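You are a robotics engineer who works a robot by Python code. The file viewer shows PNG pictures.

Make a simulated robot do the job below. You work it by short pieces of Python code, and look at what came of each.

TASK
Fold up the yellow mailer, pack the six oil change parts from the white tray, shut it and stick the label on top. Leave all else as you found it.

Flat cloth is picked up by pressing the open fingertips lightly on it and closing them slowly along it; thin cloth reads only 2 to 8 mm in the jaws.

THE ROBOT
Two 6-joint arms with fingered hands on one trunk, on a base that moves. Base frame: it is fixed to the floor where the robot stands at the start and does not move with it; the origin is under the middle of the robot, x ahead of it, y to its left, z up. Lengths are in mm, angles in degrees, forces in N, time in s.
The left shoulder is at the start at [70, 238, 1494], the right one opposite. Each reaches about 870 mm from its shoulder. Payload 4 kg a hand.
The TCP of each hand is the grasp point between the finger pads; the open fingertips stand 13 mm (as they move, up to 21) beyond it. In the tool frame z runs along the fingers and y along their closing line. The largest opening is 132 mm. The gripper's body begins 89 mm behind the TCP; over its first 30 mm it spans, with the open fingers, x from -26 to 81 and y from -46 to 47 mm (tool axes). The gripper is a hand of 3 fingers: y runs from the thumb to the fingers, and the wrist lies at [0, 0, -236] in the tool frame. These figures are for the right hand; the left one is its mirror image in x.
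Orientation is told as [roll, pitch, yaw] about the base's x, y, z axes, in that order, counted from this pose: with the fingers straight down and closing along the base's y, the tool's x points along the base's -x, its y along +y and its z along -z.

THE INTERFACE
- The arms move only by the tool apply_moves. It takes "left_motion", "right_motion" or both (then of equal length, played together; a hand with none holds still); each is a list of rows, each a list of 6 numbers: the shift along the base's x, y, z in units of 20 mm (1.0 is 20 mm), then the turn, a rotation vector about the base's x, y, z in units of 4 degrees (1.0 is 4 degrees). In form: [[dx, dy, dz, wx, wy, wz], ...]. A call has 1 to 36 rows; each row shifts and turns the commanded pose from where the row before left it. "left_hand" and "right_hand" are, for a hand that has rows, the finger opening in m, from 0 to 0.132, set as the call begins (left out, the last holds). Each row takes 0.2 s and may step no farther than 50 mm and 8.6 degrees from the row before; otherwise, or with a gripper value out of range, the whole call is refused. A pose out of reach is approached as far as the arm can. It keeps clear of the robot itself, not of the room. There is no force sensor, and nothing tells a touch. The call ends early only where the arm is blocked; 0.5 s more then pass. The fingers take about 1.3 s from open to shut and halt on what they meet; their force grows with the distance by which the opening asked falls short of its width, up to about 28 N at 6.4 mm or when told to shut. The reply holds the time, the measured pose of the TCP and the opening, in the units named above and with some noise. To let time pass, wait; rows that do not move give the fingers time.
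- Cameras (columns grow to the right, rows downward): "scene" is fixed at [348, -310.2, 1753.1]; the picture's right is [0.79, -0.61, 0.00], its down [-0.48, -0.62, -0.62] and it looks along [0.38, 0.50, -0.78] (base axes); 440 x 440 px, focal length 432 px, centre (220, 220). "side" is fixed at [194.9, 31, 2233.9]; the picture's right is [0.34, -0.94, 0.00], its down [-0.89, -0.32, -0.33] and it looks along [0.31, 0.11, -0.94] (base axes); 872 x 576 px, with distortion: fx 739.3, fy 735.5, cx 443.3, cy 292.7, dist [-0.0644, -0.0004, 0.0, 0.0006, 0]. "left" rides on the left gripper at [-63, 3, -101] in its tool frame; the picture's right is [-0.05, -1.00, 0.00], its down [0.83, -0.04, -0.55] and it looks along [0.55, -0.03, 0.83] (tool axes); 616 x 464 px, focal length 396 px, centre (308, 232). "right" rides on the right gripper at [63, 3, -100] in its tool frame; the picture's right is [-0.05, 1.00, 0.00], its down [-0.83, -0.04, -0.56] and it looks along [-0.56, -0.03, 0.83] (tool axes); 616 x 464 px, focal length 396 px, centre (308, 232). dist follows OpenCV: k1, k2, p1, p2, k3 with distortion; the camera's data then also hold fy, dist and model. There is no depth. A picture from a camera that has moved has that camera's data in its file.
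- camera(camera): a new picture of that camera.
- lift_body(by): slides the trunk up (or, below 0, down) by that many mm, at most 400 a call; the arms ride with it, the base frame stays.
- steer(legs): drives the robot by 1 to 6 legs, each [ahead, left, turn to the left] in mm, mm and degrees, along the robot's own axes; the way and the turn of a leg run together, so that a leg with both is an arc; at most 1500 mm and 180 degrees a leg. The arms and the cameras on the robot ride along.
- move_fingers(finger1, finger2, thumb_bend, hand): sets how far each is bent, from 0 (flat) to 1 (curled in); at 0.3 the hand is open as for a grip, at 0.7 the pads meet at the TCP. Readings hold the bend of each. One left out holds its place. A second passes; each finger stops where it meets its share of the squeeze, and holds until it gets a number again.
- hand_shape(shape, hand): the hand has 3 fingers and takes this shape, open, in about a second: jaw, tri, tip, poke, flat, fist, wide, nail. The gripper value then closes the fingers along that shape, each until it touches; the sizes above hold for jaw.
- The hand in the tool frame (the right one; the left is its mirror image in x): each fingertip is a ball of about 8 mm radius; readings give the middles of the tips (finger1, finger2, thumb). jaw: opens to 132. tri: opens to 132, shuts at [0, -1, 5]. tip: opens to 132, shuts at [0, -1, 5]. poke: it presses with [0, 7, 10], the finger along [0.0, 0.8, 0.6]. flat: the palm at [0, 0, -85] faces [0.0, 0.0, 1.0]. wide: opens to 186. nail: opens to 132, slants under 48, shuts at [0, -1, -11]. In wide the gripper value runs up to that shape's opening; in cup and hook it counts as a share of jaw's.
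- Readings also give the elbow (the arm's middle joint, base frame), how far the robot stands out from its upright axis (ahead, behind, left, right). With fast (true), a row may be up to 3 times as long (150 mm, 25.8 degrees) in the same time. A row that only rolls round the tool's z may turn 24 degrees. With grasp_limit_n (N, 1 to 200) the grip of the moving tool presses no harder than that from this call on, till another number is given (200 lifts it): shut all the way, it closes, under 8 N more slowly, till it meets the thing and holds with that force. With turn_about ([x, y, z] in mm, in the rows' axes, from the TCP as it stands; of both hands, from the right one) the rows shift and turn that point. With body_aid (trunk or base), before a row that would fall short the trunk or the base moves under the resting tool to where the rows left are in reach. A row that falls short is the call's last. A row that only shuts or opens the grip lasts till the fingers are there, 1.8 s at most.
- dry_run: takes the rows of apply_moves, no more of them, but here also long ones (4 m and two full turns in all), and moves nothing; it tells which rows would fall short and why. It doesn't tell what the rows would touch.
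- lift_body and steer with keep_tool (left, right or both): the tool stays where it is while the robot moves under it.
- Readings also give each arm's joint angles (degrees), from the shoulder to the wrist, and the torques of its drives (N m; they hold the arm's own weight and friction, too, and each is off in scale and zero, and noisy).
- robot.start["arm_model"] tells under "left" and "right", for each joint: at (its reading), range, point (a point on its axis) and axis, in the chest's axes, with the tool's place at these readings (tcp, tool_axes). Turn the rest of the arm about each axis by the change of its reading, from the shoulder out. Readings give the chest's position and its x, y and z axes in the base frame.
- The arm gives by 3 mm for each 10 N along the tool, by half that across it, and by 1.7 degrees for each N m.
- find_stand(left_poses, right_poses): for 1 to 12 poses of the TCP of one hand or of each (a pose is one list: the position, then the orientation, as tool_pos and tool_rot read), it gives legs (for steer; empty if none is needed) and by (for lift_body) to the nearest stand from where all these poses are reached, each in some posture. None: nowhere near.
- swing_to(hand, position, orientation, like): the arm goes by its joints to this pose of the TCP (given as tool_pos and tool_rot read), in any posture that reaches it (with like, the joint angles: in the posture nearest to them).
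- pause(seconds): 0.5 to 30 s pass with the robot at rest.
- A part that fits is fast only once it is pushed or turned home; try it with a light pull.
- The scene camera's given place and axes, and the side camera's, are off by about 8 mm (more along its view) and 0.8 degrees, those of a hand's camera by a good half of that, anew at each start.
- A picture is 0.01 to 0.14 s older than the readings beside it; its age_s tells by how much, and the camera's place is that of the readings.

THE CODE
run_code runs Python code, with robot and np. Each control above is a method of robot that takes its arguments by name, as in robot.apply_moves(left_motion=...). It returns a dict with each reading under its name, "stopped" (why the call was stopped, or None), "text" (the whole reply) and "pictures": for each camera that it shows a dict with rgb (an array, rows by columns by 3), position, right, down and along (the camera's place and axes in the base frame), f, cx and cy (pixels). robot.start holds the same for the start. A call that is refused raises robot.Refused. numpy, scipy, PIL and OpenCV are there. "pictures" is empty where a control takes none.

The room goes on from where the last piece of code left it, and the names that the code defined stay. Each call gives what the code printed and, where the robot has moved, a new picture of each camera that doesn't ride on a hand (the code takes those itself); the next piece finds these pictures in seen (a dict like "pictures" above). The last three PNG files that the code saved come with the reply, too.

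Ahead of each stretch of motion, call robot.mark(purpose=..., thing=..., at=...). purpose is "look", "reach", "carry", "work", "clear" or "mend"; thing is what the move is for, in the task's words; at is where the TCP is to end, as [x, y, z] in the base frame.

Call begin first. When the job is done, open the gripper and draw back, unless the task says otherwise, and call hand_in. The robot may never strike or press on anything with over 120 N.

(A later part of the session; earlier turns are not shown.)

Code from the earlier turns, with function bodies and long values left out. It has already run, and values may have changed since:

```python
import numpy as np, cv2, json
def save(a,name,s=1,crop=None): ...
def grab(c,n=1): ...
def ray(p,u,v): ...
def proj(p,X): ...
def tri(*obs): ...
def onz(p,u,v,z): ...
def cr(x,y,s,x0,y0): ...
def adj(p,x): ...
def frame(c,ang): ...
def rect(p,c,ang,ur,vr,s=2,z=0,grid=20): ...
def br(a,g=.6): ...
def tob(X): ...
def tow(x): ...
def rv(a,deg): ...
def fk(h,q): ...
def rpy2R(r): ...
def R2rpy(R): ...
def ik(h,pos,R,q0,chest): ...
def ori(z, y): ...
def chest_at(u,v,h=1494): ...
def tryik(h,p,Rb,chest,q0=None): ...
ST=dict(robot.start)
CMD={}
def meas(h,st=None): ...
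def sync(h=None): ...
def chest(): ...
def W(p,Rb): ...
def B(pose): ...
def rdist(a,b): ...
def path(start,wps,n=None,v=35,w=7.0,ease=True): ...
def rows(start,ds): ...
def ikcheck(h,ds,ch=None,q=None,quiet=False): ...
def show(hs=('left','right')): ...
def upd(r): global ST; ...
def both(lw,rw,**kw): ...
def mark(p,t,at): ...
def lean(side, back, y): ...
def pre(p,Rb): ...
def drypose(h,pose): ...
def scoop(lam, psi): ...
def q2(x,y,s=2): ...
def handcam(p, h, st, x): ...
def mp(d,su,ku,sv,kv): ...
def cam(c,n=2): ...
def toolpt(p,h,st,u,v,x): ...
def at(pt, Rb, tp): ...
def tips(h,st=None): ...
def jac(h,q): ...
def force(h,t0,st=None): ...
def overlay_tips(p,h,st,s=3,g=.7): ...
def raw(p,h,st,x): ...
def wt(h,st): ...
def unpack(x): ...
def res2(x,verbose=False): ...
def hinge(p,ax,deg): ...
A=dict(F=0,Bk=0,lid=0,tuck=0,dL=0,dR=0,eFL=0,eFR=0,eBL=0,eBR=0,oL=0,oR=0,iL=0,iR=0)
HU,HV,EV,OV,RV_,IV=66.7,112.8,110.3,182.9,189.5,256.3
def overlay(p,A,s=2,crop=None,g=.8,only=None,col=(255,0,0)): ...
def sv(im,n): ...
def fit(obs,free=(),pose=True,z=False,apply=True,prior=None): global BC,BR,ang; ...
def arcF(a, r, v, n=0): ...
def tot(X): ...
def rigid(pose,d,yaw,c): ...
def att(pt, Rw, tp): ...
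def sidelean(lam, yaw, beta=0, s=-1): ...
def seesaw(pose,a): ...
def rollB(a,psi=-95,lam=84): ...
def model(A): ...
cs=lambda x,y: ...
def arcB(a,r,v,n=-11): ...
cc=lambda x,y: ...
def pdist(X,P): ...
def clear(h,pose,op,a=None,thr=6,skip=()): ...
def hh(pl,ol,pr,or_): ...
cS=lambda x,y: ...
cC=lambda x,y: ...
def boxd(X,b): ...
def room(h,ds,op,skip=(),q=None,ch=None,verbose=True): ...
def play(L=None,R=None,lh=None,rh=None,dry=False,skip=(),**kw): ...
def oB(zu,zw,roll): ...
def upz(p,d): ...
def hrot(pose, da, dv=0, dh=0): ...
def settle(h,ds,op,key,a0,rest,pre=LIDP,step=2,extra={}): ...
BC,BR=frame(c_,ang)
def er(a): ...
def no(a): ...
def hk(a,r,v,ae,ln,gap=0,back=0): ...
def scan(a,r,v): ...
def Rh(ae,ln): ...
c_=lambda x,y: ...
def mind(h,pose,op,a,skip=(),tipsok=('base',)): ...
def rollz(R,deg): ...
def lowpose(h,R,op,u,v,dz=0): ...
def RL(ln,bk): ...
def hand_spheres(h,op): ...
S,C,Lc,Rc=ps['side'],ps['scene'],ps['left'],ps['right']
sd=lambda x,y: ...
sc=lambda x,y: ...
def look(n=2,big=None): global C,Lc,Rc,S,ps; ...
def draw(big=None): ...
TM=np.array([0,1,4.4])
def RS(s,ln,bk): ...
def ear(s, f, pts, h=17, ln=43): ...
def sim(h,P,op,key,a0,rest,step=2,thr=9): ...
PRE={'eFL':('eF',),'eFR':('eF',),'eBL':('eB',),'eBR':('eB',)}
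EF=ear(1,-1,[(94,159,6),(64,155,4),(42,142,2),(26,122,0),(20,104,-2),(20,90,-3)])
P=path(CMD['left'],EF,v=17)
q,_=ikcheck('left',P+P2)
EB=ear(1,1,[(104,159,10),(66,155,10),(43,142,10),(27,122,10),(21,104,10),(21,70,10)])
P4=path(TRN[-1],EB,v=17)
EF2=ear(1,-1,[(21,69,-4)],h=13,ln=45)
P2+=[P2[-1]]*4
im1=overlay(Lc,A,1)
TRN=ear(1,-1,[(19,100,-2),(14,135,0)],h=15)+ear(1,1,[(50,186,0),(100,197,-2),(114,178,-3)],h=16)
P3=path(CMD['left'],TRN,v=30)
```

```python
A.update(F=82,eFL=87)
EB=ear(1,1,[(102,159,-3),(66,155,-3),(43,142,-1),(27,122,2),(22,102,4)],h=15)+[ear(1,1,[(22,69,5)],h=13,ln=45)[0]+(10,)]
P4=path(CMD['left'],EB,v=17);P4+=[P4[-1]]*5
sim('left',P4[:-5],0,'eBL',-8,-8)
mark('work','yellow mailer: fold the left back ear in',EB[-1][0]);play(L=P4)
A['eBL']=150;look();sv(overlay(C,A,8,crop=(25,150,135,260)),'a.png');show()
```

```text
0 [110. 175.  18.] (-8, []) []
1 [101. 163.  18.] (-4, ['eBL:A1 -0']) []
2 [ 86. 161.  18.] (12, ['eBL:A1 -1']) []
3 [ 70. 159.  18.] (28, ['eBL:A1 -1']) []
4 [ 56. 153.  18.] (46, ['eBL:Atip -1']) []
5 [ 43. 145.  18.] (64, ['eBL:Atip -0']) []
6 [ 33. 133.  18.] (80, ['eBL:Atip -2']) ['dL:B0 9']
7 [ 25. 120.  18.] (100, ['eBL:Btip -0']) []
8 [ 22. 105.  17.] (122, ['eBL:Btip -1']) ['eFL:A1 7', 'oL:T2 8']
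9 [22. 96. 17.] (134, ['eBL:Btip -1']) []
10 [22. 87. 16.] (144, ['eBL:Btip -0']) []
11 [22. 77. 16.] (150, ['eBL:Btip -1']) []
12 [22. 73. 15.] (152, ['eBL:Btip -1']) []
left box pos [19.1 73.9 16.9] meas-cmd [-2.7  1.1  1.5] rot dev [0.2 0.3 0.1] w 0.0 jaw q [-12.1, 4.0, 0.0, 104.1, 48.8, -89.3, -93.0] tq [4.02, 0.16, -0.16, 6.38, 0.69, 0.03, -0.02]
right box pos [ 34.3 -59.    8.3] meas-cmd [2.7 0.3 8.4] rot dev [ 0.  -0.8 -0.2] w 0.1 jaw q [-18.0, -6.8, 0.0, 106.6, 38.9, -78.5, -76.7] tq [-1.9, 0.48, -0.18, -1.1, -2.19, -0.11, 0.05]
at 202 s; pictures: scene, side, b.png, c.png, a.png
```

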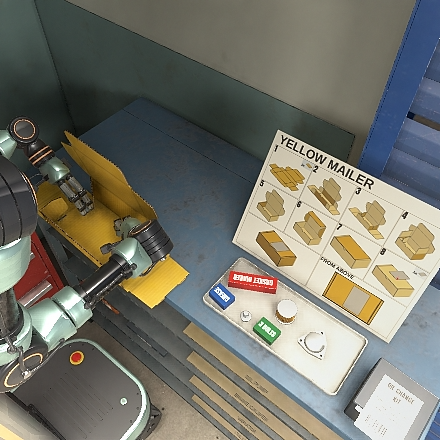

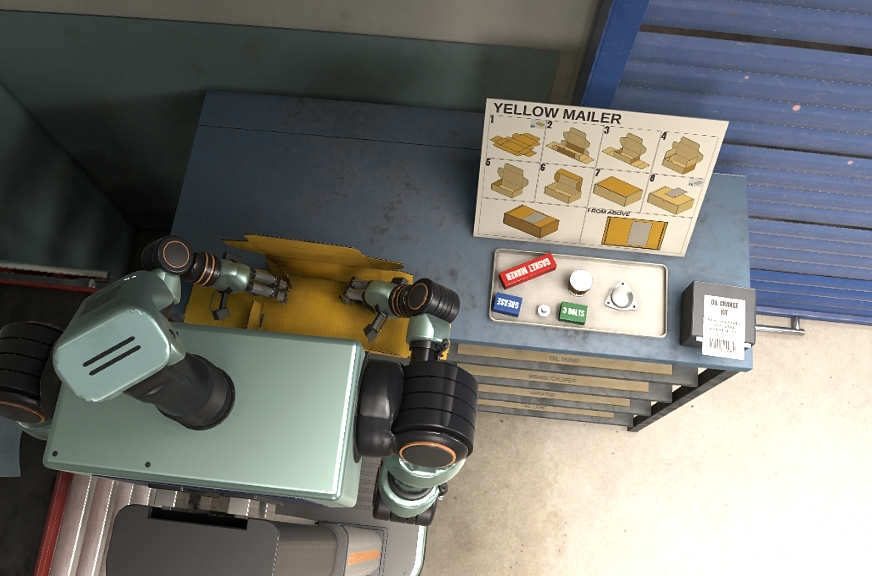

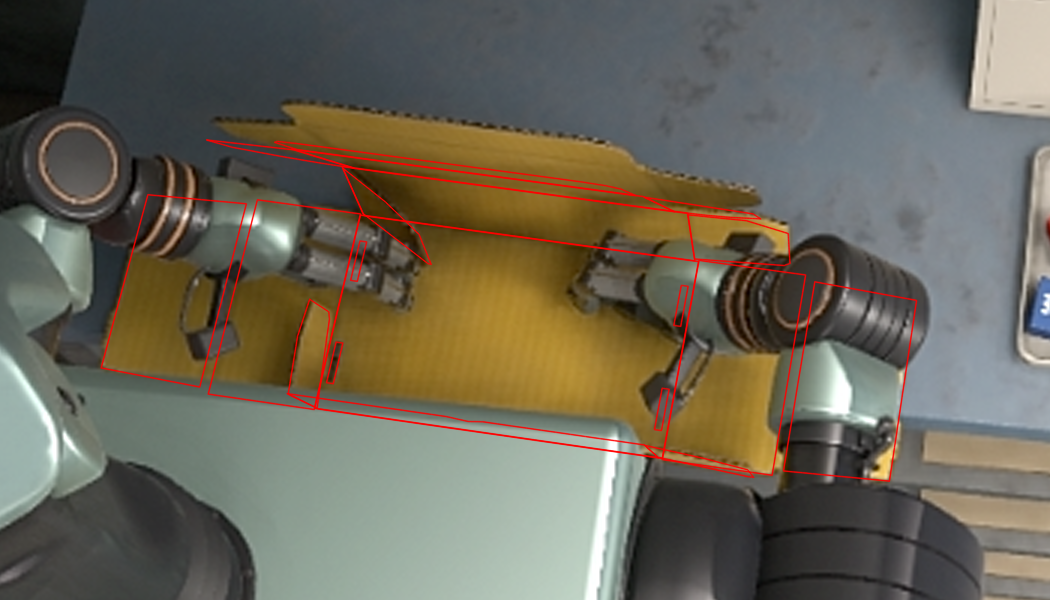

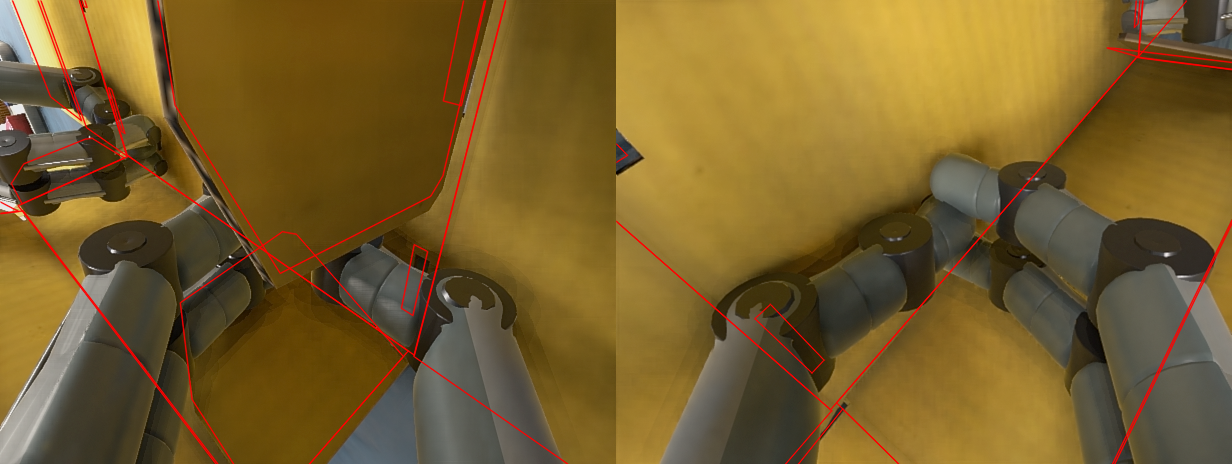

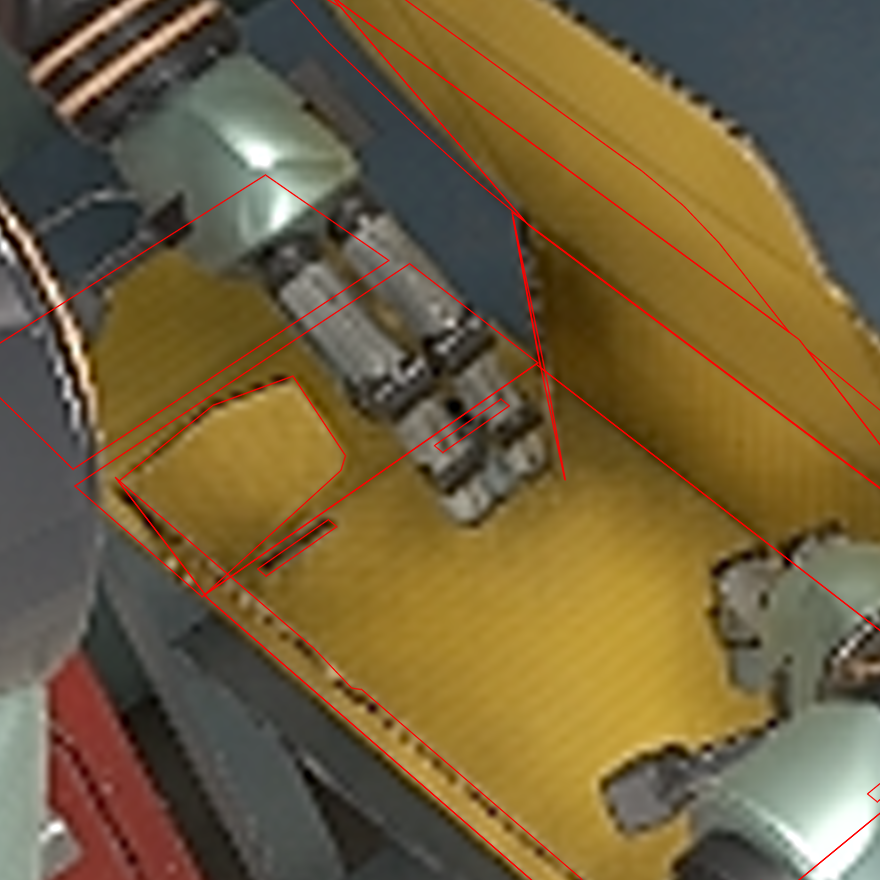

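```python
def dirv(a):a=np.radians(a);return np.array([np.cos(a),np.sin(a)])
def sidept(th,psi,r2,n=9):
    P1=np.array([HV,-1.])+70.1*dirv(th);P2=P1+6.6*dirv(th+psi/2);return P2+r2*dirv(th+psi)+n*dirv(th+psi-90)
def fpt(op,x=0):return np.array([x,op/2+8,5.])
def tpt(op):return np.array([0,-(op/2+9),4.6])
def sp(s,u,vh,ln,bk,op,x=0):return at((u,s*vh[0],vh[1]),RS(s,ln,bk),fpt(op,x*s))
OP=52
ph1=[sp(1,-49,sidept(th,0,r2,n),ln,bk,OP,12) for th,r2,n,ln,bk in[(0,44,34,14,40),(15,46,28,14,38),(30,48,22,15,34)]]+[sp(1,u,sidept(th,0,r2,n),ln,bk,OP,12) for u,th,r2,n,ln,bk in[(-40,45,52,14,18,25),(-18,60,55,10,22,14),(4,76,56,9,25,6),(12,91,57,9,26,3)]]
ph2=[sp(1,0,sidept(th,psi,r2),ln,3,OP) for th,psi,r2,ln in[(93,15,57,26),(93,35,55,26),(92,60,51,25),(91,85,48,23)]]
ph3=[sp(1,0,sidept(90,psi,r2),ln,3,op) for psi,r2,ln,op in[(110,48,22,50),(135,50,21,44),(162,46,18,24),(180,43,17,9)]]
for dz in(0,60,90):
    ch=(chest()[0]+[0,0,dz],chest()[1]);q=np.array(ST['left_joint angles']);o=[]
    for d in ph1+ph2+ph3:
        q,e,m=ik('left',d[0],d[1],q,ch);o.append(round(m) if e<1 else -round(e))
    print(dz,o,'right',ik('right',*CMD['right'],ST['right_joint angles'],ch)[0].round())
for d in ph1+ph2+ph3:print(B(d)[0].round(),tob(d[0]+d[1]@tpt(OP)).round(),tob(d[0]+d[1]@[0,0,-236]).round())
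```

```text
0 [19, 15, 12, 9, 10, 14, 6, 2, 1, 2, -5, -6, -5, -7, -5] right [-17.  -7.   0. 105.  39. -78. -77.]
60 [25, 21, 19, 20, 19, 22, 14, 11, 8, 3, 0, -1, 0, 0, 0] right [-15.  -5.   0.  92.  42. -70. -84.]
90 [26, 25, 22, 25, 24, 26, 18, 14, 9, 4, 1, 1, 1, 1, 1] right [-13.  -5.   0.  84.  44. -66. -88.]
[-57. 268. -44.] [-50. 301. -52.] [-206.  312.  134.]
[-57. 273.  -5.] [-51. 306. -14.] [-200.  318.  178.]
[-58. 266.  34.] [-51. 299.  24.] [-186.  317.  225.]
[-49. 248.  71.] [-43. 280.  58.] [-145.  314.  276.]
[-28. 221.  98.] [-24. 252.  81.] [-81. 307. 311.]
[ -7. 187. 115.] [ -5. 216.  96.] [-29. 286. 328.]
[  1. 152. 122.] [  2. 182. 102.] [-11. 256. 334.]
[  1. 132. 122.] [  2. 161. 103.] [-11. 235. 334.]
[  1. 113. 114.] [  2. 142.  94.] [-11. 216. 326.]
[ 1. 99. 97.] [  2. 129.  78.] [-11. 199. 310.]
[ 0. 93. 78.] [  1. 123.  60.] [-11. 185. 295.]
[ 0. 92. 57.] [  1. 122.  40.] [-11. 180. 276.]
[ 0. 95. 37.] [  1. 126.  20.] [-11. 179. 257.]
[  0. 104.  28.] [  1. 136.  13.] [-12. 177. 252.]
[ -0. 111.  27.] [  1. 143.  13.] [-12. 180. 253.]
at 202 s; pictures: none, as the robot has not moved
```

```python
A['eBL']=87
ph1=[sp(1,-52,sidept(th,0,r2,n),ln,bk,OP,12) for th,r2,n,ln,bk in[(0,44,30,14,40),(15,46,26,14,38),(30,48,21,15,34)]]+[sp(1,u,sidept(th,0,r2,n),ln,bk,OP,12) for u,th,r2,n,ln,bk in[(-42,45,52,14,18,25),(-18,60,55,10,22,14),(4,76,56,9,25,6),(12,90,57,9,26,3)]]
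ret=ear(1,1,[(20,100,4),(14,138,6)],h=16)
ap=[at((-30,185,30),RS(1,32,20),fpt(OP,12)),at((-92,225,18),RS(1,17,36),fpt(OP,12)),sp(1,-84,(233,-32),14,40,OP,12)]
Pa=path(CMD['left'],ret,v=22);Pb=path(ret[-1],ap,v=32)
ikcheck('left',Pa+Pb);room('left',Pa+Pb,OP)
print([(i,clear('left',d,OP,thr=7)) for i,d in enumerate(Pb)])
P1=path(ap[-1],ph1,v=20)
ch=(chest()[0]+[0,0,90],chest()[1]);q,_=ikcheck('left',Pa+Pb,ch=ch);ikcheck('left',P1,ch=ch,q=q);room('left',P1,OP,q=q,ch=ch)
PRE['oL']=('oL','iL');PRE['oR']=('oR','iR')
for i,(d,s2) in enumerate(zip(P1,settle('left',P1,OP,'oL',0,0,pre=PRE['oL'],step=1))):print(i,B(d)[0].round(),s2,[c for c in clear('left',d,OP,{'oL':s2[0]},thr=9) if c[:2] not in('iL',)])
```

```text
left rows 14 ik err 0.0 margin 7 maxstep 15 end q [-54.  28.   0. 113.  34. -17. -97.] []
left room {'chest': (13, 'wrist', 13)}
[(0, ['eFL:Atip 2', 'eBL:Btip 2', 'oL:T2 -7', 'iL:T2 -8', 'table:Ttip -15']), (1, ['iL:T2 -9', 'table:Ttip -15']), (2, ['iL:T2 -9', 'table:Ttip -14']), (3, ['iL:T2 -10', 'table:Ttip -13']), (4, ['iL:Ttip 1']), (5, []), (6, []), (7, []), (8, [])]
left rows 14 ik err 0.0 margin 13 maxstep 20 end q [ -42.   18.    0.   91.   70.  -16. -144.] []
left rows 15 ik err 0.0 margin 18 maxstep 11 end q [-14.  11.   0. 116.  37. -97. -84.] []
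left room {'chest': (14, 'wrist', 0)}
0 [-83. 267. -41.] (0, []) []
1 [-63. 268. -40.] (0, []) []
2 [-60. 270. -24.] (8, ['iL:B1 -1']) []
3 [-60. 272.  -5.] (17, ['iL:B1 -0']) []
4 [-60. 269.  14.] (26, ['iL:B1 -1']) []
5 [-61. 266.  34.] (34, ['iL:B1 -1']) []
6 [-56. 258.  50.] (45, ['iL:B1 -1']) []
7 [-52. 249.  67.] (51, ['iL:B1 -1']) []
8 [-43. 238.  80.] (55, ['iL:B1 -2']) []
9 [-33. 227.  92.] (60, ['iL:A1 -2']) []
10 [-23. 213. 101.] (66, ['iL:B2 -1']) []
11 [-14. 198. 109.] (72, ['iL:B2 -2']) []
12 [ -6. 182. 116.] (79, ['iL:B2 -1']) []
13 [ -2. 164. 120.] (87, ['iL:Btip -1']) []
14 [  1. 155. 122.] (91, ['iL:Atip -1']) []
at 202 s; pictures: none, as the robot has not moved
```

```python
ph1=[sp(1,-52,sidept(th,0,r2,n),ln,bk,OP,12) for th,r2,n,ln,bk in[(0,36,27,10,36),(15,42,24,11,35),(30,47,20,14,32)]]+[sp(1,u,sidept(th,0,r2,n),ln,bk,OP,12) for u,th,r2,n,ln,bk in[(-42,45,52,14,20,24),(-18,60,55,10,24,14),(4,76,56,9,26,6),(12,90,57,9,27,3)]]
ret=ear(1,1,[(20,100,4)],h=16)+[at((10,140,28),RS(1,40,8),TM),W((-10,185,52),RS(1,32,15))]
ap=[at((-88,218,30),RS(1,14,32),fpt(OP,12)),sp(1,-82,(225,-28),10,36,OP,12)]
Pa=path(CMD['left'],ret,v=24);Pb=path(ret[-1],ap,v=28)
print([(i,clear('left',d,0,thr=5)) for i,d in enumerate(Pa)][3:]);print([(i,clear('left',d,OP,thr=7)) for i,d in enumerate(Pb)])
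P1=path(ap[-1],ph1,v=20)
for dz in(0,90):
    ch=(chest()[0]+[0,0,dz],chest()[1]);q,_=ikcheck('left',Pa+Pb,ch=ch);ikcheck('left',P1,ch=ch,q=q);room('left',Pa+Pb+P1,OP,ch=ch)
print([s2[0] for s2 in settle('left',P1,OP,'oL',0,0,pre=PRE['oL'],step=1)])
```

```text
[(3, []), (4, []), (5, []), (6, [])]
[(0, []), (1, []), (2, []), (3, []), (4, []), (5, []), (6, []), (7, [])]
left rows 15 ik err 0.0 margin 8 maxstep 12 end q [-53.  25.   0. 118.  22. -26. -87.] []
left rows 15 ik err 0.0 margin 8 maxstep 13 end q [ -10.   17.    0.  128.   46. -107.  -71.] []
left room {'chest': (35, 'palm', 18)}
left rows 15 ik err 0.0 margin 13 maxstep 20 end q [ -43.   16.    0.   97.   40.  -20. -115.] []
left rows 15 ik err 0.0 margin 19 maxstep 9 end q [-14.  12.   0. 116.  39. -96. -84.] []
left room {'chest': (35, 'palm', 18)}
[0, 3, 12, 20, 29, 37, 47, 51, 55, 61, 67, 73, 79, 87, 91]
at 202 s; pictures: none, as the robot has not moved
```

```python
mark('reach','yellow mailer: left side flap',ap[-1][0]);play(L=Pa)
A['eBL']=87;ps={k:cam(k,2) for k in ['scene','side','left']};im0=overlay(ps['left'],A,1)
play(L=Pb,lh=OP,grasp_limit_n=200)
look();sv(overlay(C,A,8,crop=(25,150,135,260)),'a.png');sv(np.hstack([im0,overlay(Lc,A,1)]),'c.png');show(['left']);print(tips('left'),ST['left_fingertips'])
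```

```text
left box pos [-95.5 261.8 -33. ] meas-cmd [-3.7  2.4  1.9] rot dev [-0.3 -0.3 -0.1] w 52.0 jaw q [-54.2, 25.8, 0.0, 118.0, 21.5, -25.1, -85.7] tq [-4.28, 3.06, -0.09, 5.77, 0.0, 0.36, 0.05]
[[-104.5  227.1  -40. ]
 [ -85.5  227.2  -25.8]
 [ -90.4  295.2  -40.4]] [[-11.4, 34.2, 5.4], [12.3, 34.2, 5.2], [-0.2, -34.4, 4.0]]
at 211 s; pictures: scene, side, b.png, a.png, c.png
```

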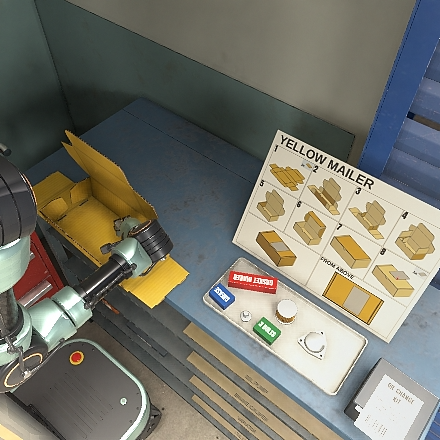

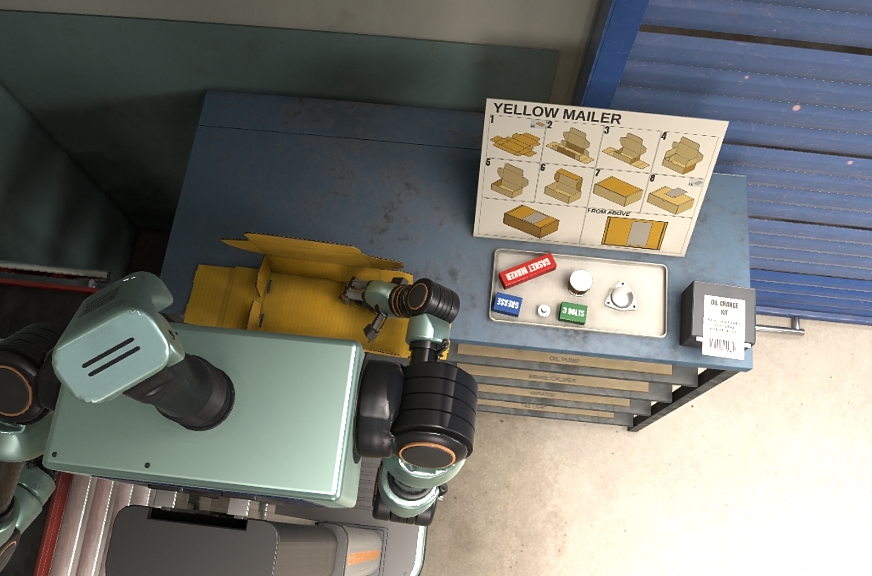

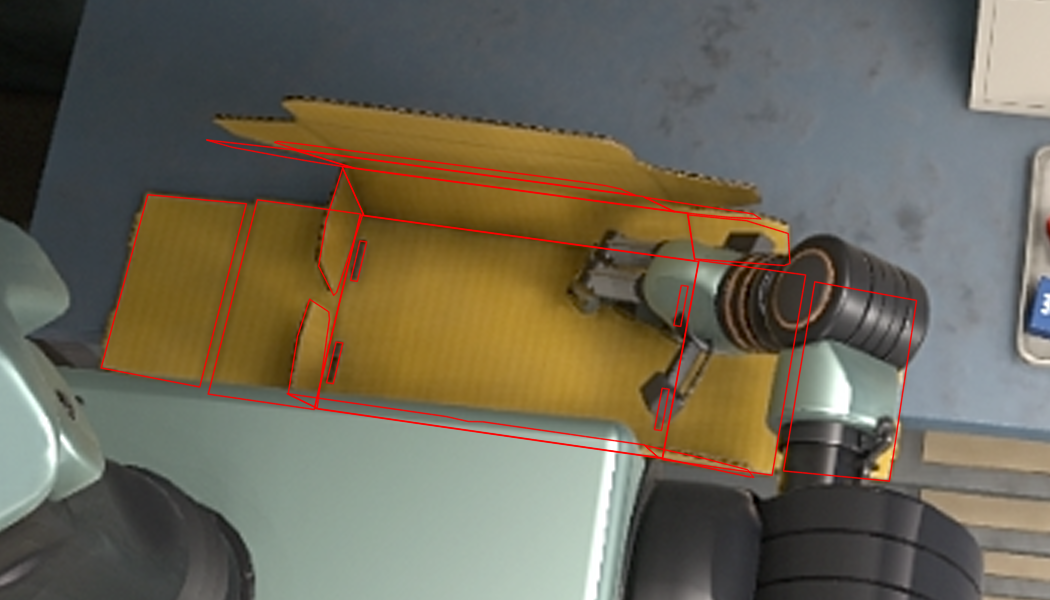

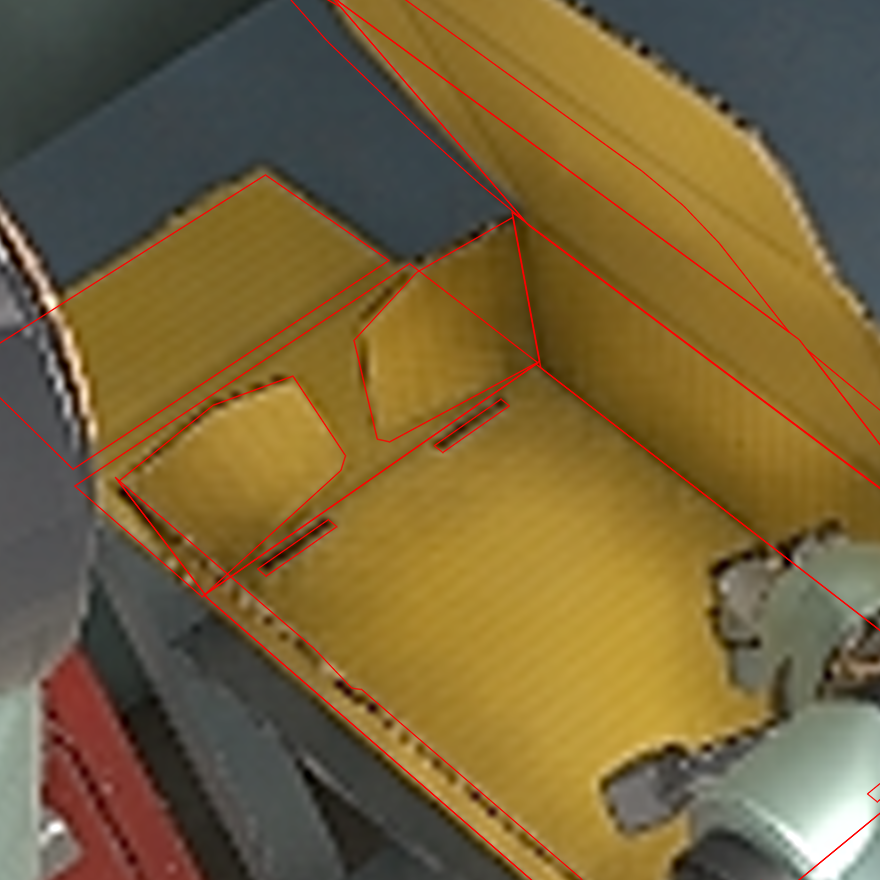

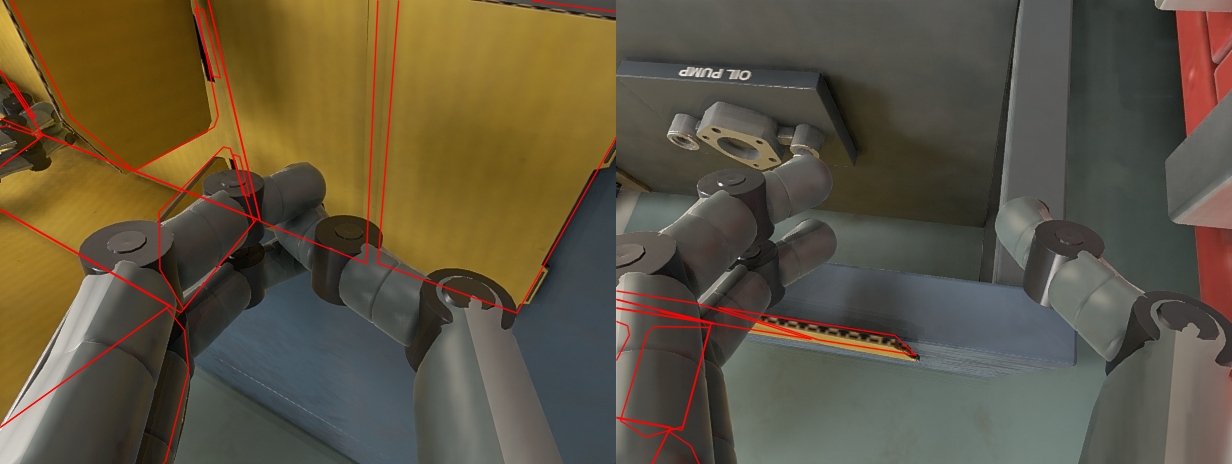

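```python
print([tob(onz(Lc,x-616,y,BC[2]-2.3)).round(1) for x,y in[(1073,362),(960,346)]])
A.update(Bk=80,lid=23)
mark('work','yellow mailer: raise the left side wall',ph1[-1][0])
P1=path(CMD['left'],ph1,v=19)
play(L=P1)
A['oL']=90
look();sv(overlay(C,A,8,crop=(25,150,135,260)),'a.png');show();print(tips('left'))
```

```text
[array([-36.5, 327.2,  -2.3]), array([-29.5, 281.3,  -2.3])]
left box pos [ -3.2 157.2 122.6] meas-cmd [-3.7  2.9  1.5] rot dev [0.2 0.  0.3] w 52.0 jaw q [-10.9, 17.5, 0.0, 129.8, 46.5, -107.1, -70.4] tq [4.11, 1.87, -0.15, 5.83, 0.38, 0.07, -0.06]
right box pos [ 34.1 -58.7   7.8] meas-cmd [2.5 0.5 7.9] rot dev [-0.  -0.9 -0.4] w 0.1 jaw q [-18.1, -6.9, 0.0, 106.7, 38.8, -78.3, -76.6] tq [-2.18, 1.6, -0.31, -1.2, -2.17, -0.41, -0.05]
[[-14.9 124.2 132.6]
 [  8.7 124.4 134. ]
 [ -2.5 186.1 103.5]]
at 214 s; pictures: scene, side, b.png, c.png, a.png
```

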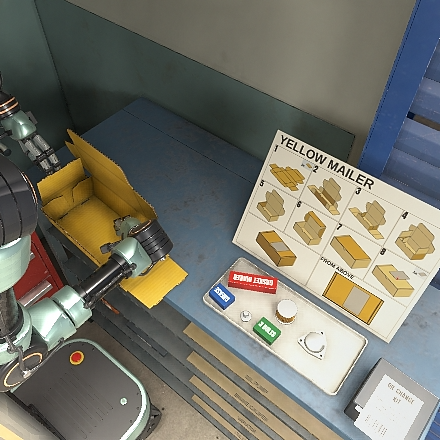

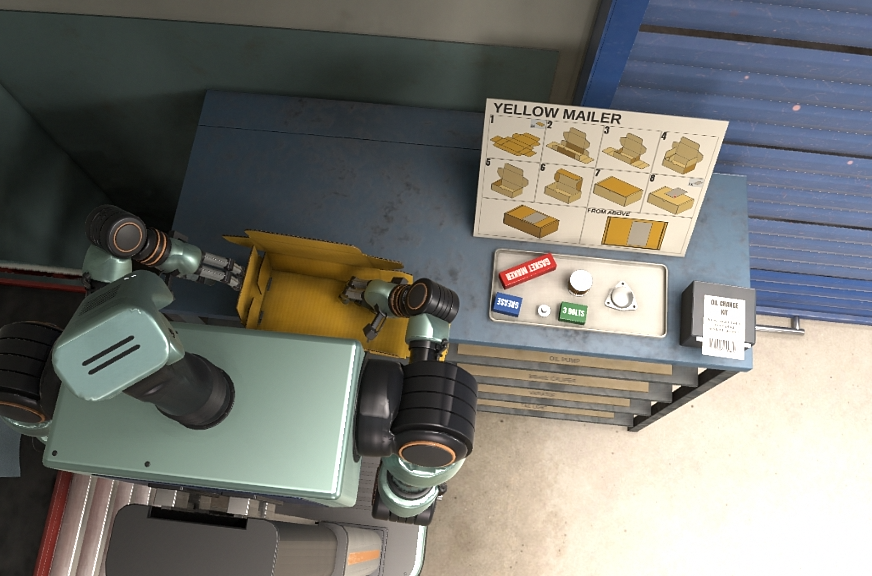

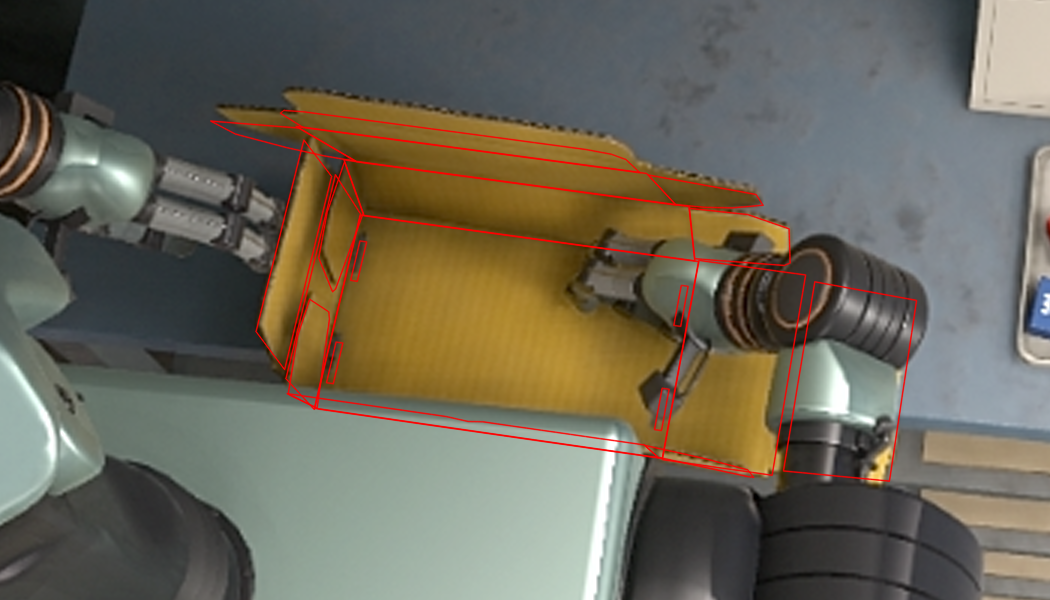

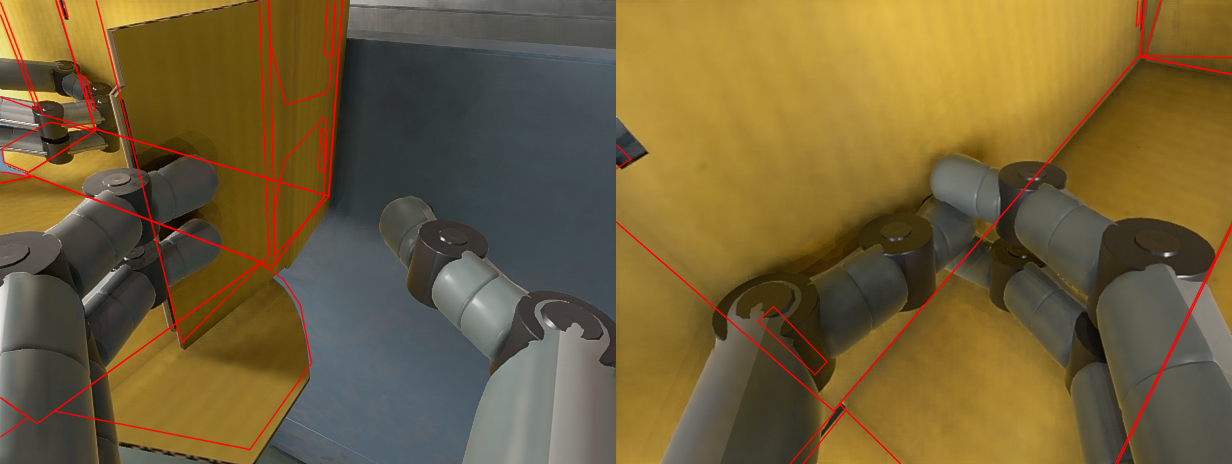

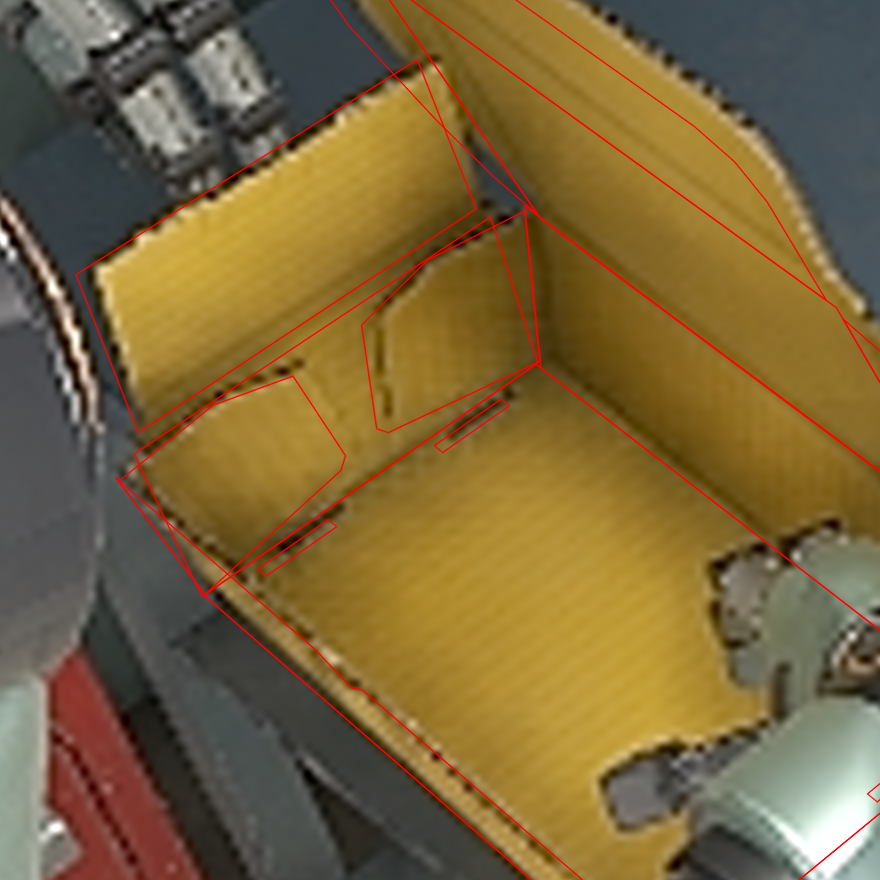

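```python
mark('work','yellow mailer: hold the side wall up',CMD['left'][0])
r=upd(robot.lift_body(by=90,keep_tool='both'));print(r['text'][:300]);show();print(chest()[0],tips('right'),tips('left'))
look();sv(overlay(C,A,8,crop=(25,150,135,260)),'a.png')
```

```text
time_s: 216.0
left_tool_pos: [483.1, 550.4, 1005.0]
left_tool_rot: [27.1, 3.1, -168.4]
left_width: 51.8
left_shape: jaw
left_bend: [0.55, 0.54, 0.54]
left_fingertips: [[-11.4, 34.2, 5.4], [12.3, 34.2, 5.2], [-0.2, -34.4, 4.0]]
left_joint angles: [-15.2, 12.1, 0.0, 117.0, 38.9, -96.0, -83.6]
left_joi
left box pos [ -2.2 156.1 122.4] meas-cmd [-2.7  1.7  1.3] rot dev [-0.1 -0.1  0.2] w 51.8 jaw q [-15.2, 12.1, 0.0, 117.0, 38.9, -96.0, -83.6] tq [2.72, 2.27, -0.07, 6.55, 0.52, -0.04, 0.05]
right box pos [ 34.3 -58.6   7.8] meas-cmd [2.7 0.6 7.9] rot dev [-0.  -0.9 -0.3] w 0.1 jaw q [-13.9, -4.9, 0.0, 86.8, 43.8, -66.2, -87.0] tq [-1.89, 0.33, -0.26, -1.21, -2.2, 0.24, 0.07]
[ 197.5  299.7 1492.4] [[ 24.8 -47.3  10.1]
 [ 49.1 -54.3   6.9]
 [ 35.  -56.3   9.8]] [[-14.  123.2 132.6]
 [  9.6 123.3 134. ]
 [ -1.4 184.9 103.2]]
at 216 s; pictures: scene, side, b.png, c.png, a.png
```

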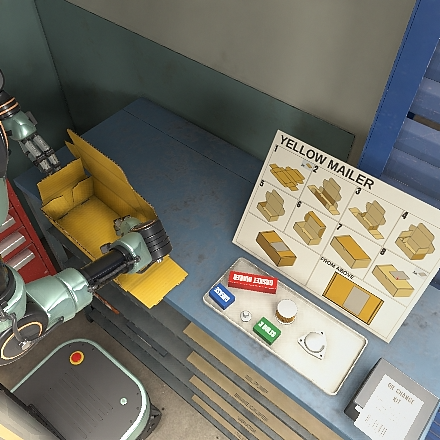

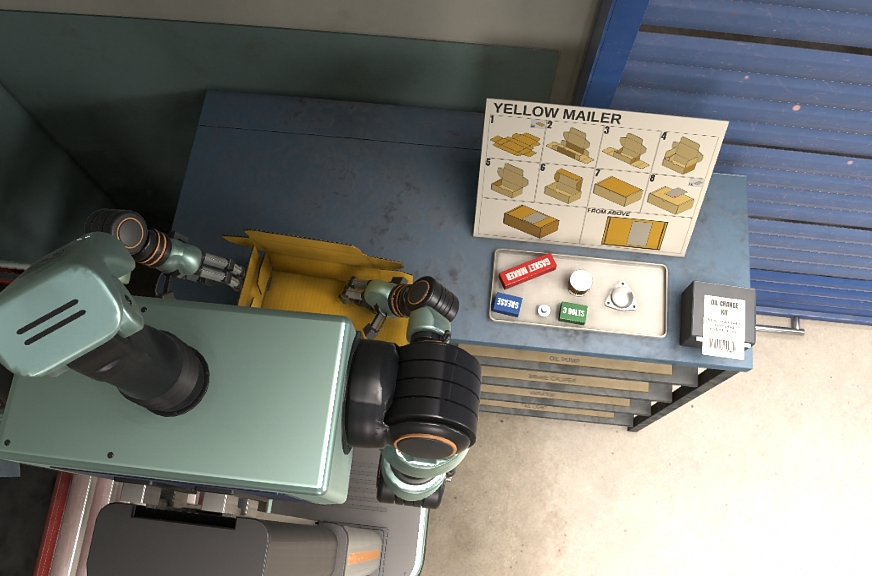

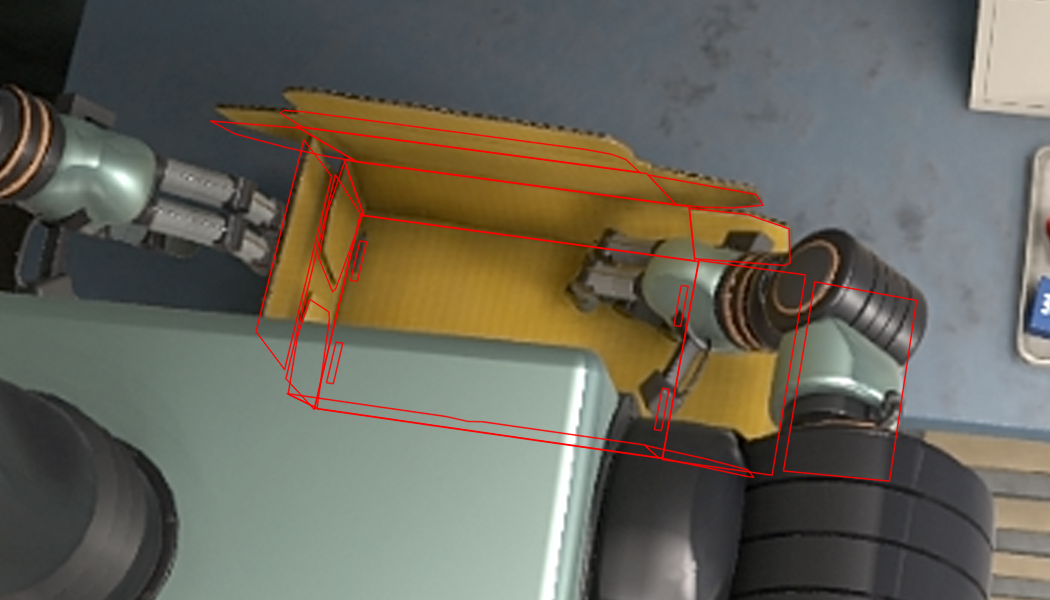

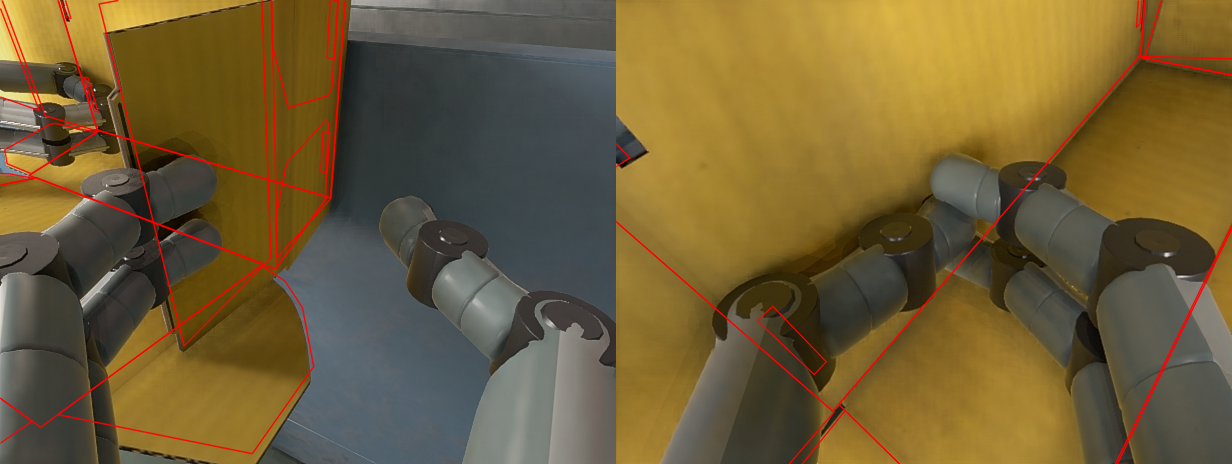

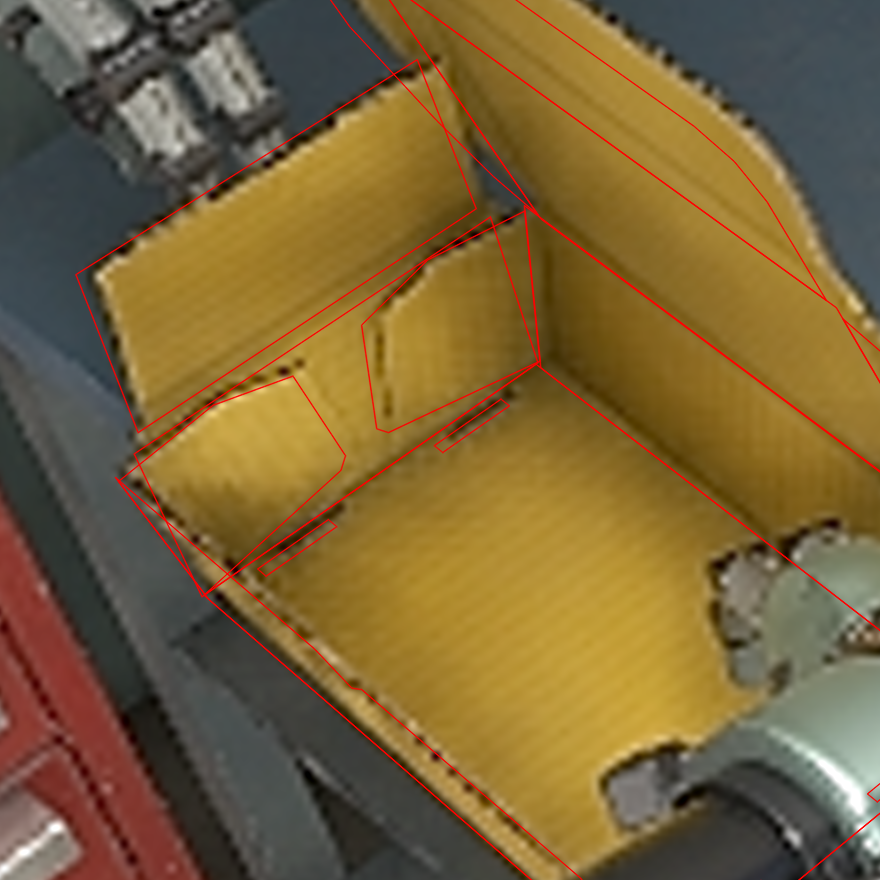

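```python
s8=lambda x,y:cr(x,y,8,25,150)
fit([(C,'base',(35.1,106.7),s8(480,413)),(C,'base',(-35.1,106.7),s8(305,533)),(C,'iL',(60.6,256.3),s8(440,58)),(C,'iL',(-60.6,256.3),s8(97,270)),(S,'base',(35.1,106.7),sd(358,252)),
(Rc,'base',(48.9,-106.7),(843-616,407)),(Rc,'base',(66.7,112.8),(1141-616,58)),(Lc,'iL',(-60.6,256.3,-2),(108,34)),(Lc,'iL',(60.6,256.3,-2),(181,351)),(S,'dL',(237.6,162),sd(217,106)),(S,'dR',(237.6,-162),sd(755,186)),(C,'F',(-125.4,0),s8(345,672))],free=('oL','Bk','F'))
print(tot(BC))
ph2=[sp(1,0,sidept(th,psi,r2),ln,3,OP) for th,psi,r2,ln in[(93,10,56,27),(93,26,55,27)]]
tl0=np.array(ST['left_joint torques'])
mark('work','yellow mailer: fold the left inner wall over',ph2[-1][0]);play(L=path(CMD['left'],ph2,v=10))
A.update(oL=93,iL=26)
look();sv(overlay(C,A,8,crop=(25,150,135,260)),'a.png');show();print(tips('left'),force('left',tl0))
```

```text
base (35.1, 106.7) [ 0.4 -0.2]; base (-35.1, 106.7) [0.8 0.1]; iL (60.6, 256.3) [-0.4 -0.9]; iL (-60.6, 256.3) [ 0.6 -0.2]; base (35.1, 106.7) [-0.3 -0.3]; base (48.9, -106.7) [ -1.8 -31.1]; base (66.7, 112.8) [0.3 5.4]; iL (-60.6, 256.3, -2) [-5.9 -0.1]; iL (60.6, 256.3, -2) [5.9 4.5]; dL (237.6, 162) [-2.7  1.2]; dR (237.6, -162) [-0.1 -3.8]; F (-125.4, 0) [1.6 1.6]; 
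shift [ 8.   1.7  0.9 -0. ] {'oL': 91.7, 'Bk': 79.6, 'F': 76.3}
[-135.8    0.9    0. ]
left box pos [ -1.5 124.  119.2] meas-cmd [-2.1  2.9  2.3] rot dev [-0.  -0.2  0.3] w 51.0 jaw q [-14.5, 3.4, 0.0, 116.6, 30.6, -98.0, -86.0] tq [3.71, -0.22, -0.16, 6.19, 0.74, 0.06, 0.02]
right box pos [ 25.3 -60.6   7.8] meas-cmd [2.7 0.7 7.9] rot dev [-0.1 -1.  -0.3] w 0.1 jaw q [-13.9, -4.9, 0.0, 86.8, 43.8, -66.2, -87.0] tq [-1.8, 0.98, -0.16, -1.14, -1.84, 0.19, -0.01]
[[-14.   93.3 128.8]
 [ 10.4  91.3 130.8]
 [ -0.8 152.9 100. ]] [-1.3  3.1  1.4]
at 217 s; pictures: scene, side, b.png, c.png, a.png
```

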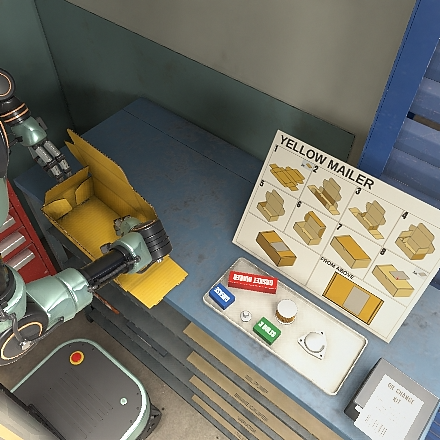

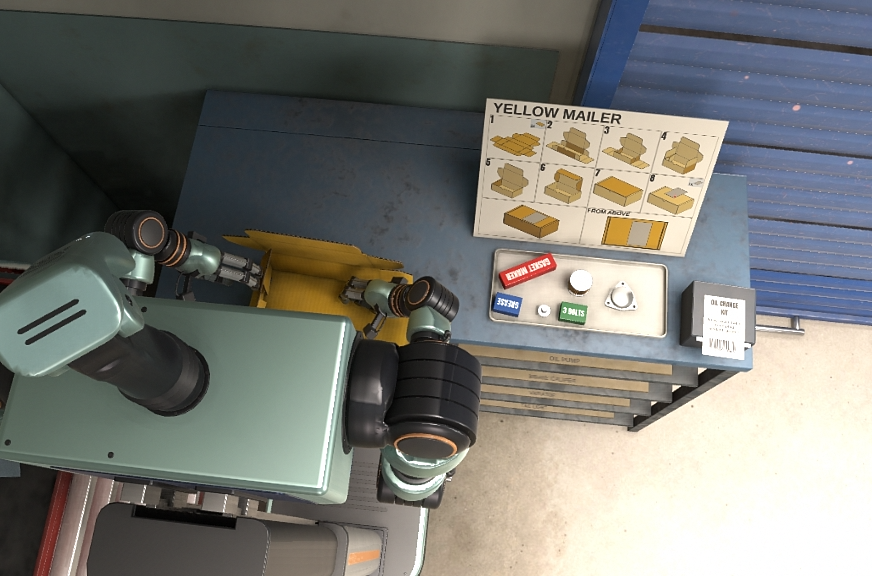

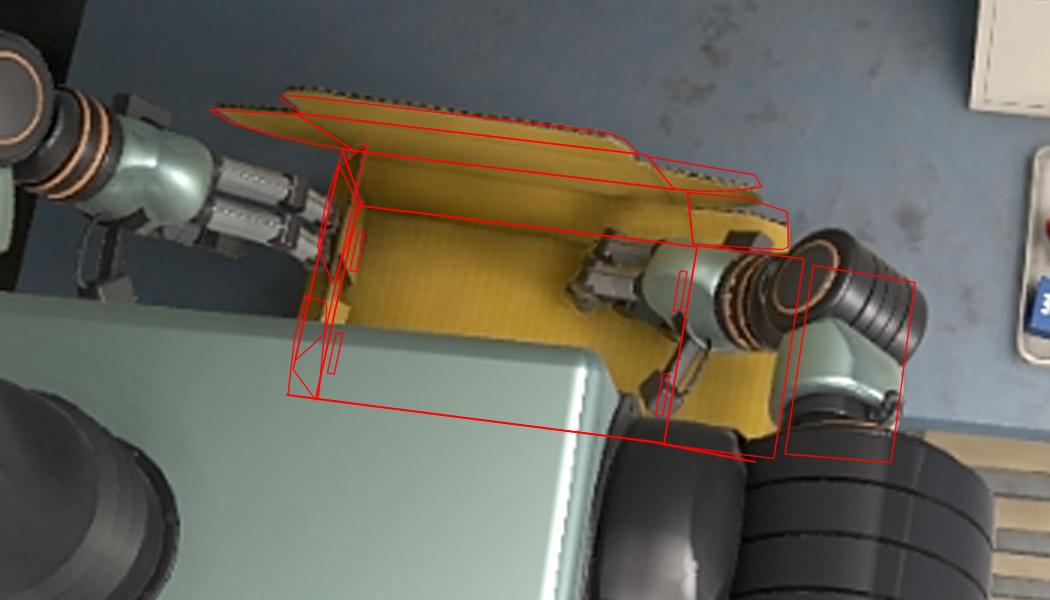

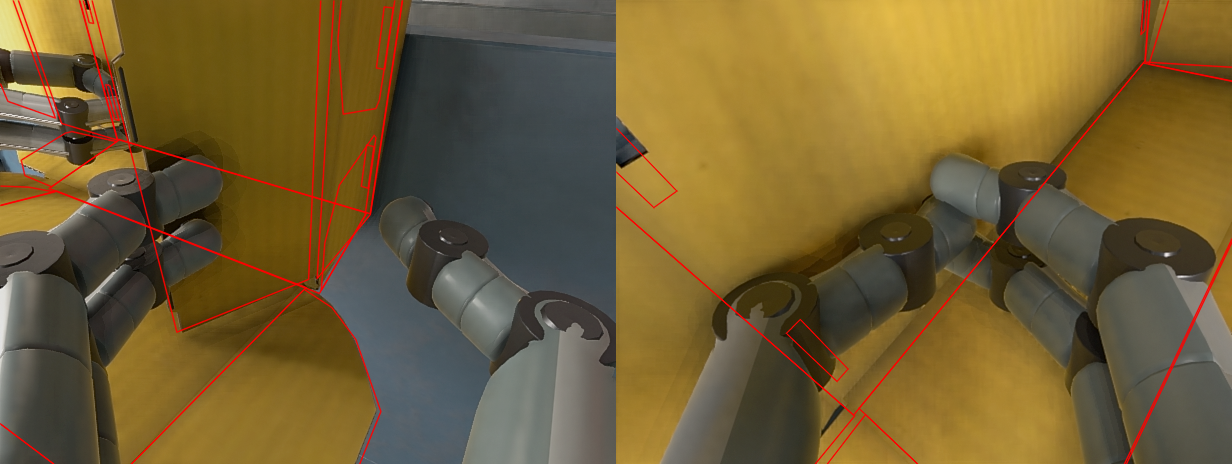

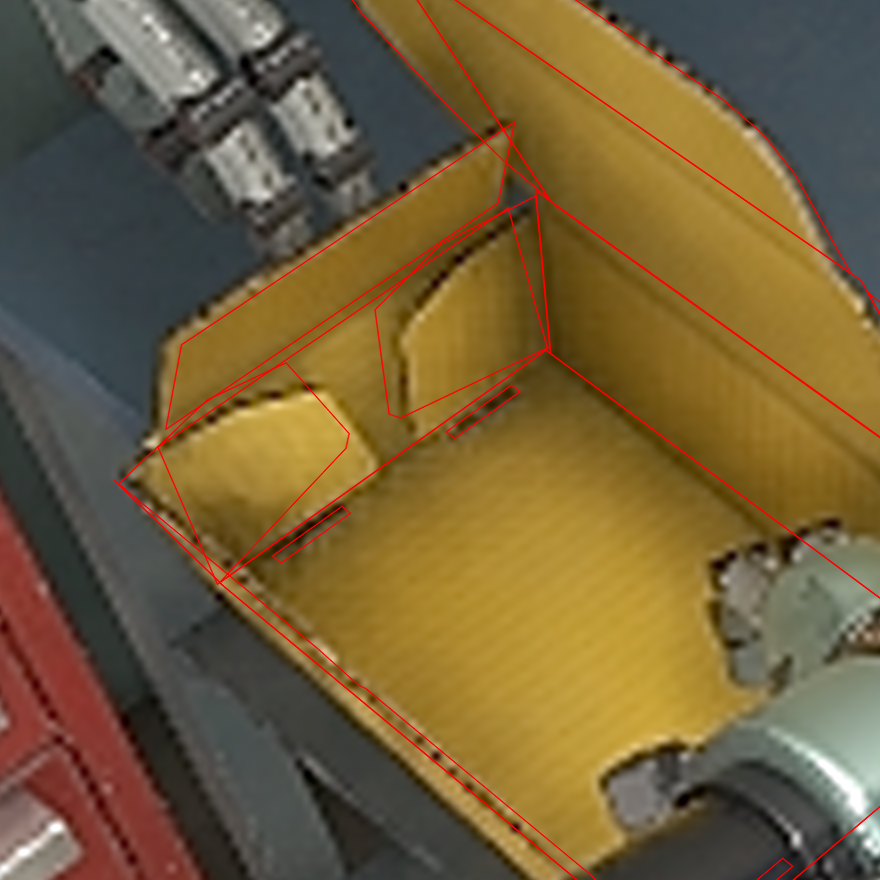

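```python
save(br(C['rgb'],.8),'a.png',6,(25,160,200,320));save(br(Rc['rgb'],.8),'b.png',2);save(br(Lc['rgb'],.8),'c.png',2)
```

```text
at 217 s; pictures: a.png, b.png, c.png
```

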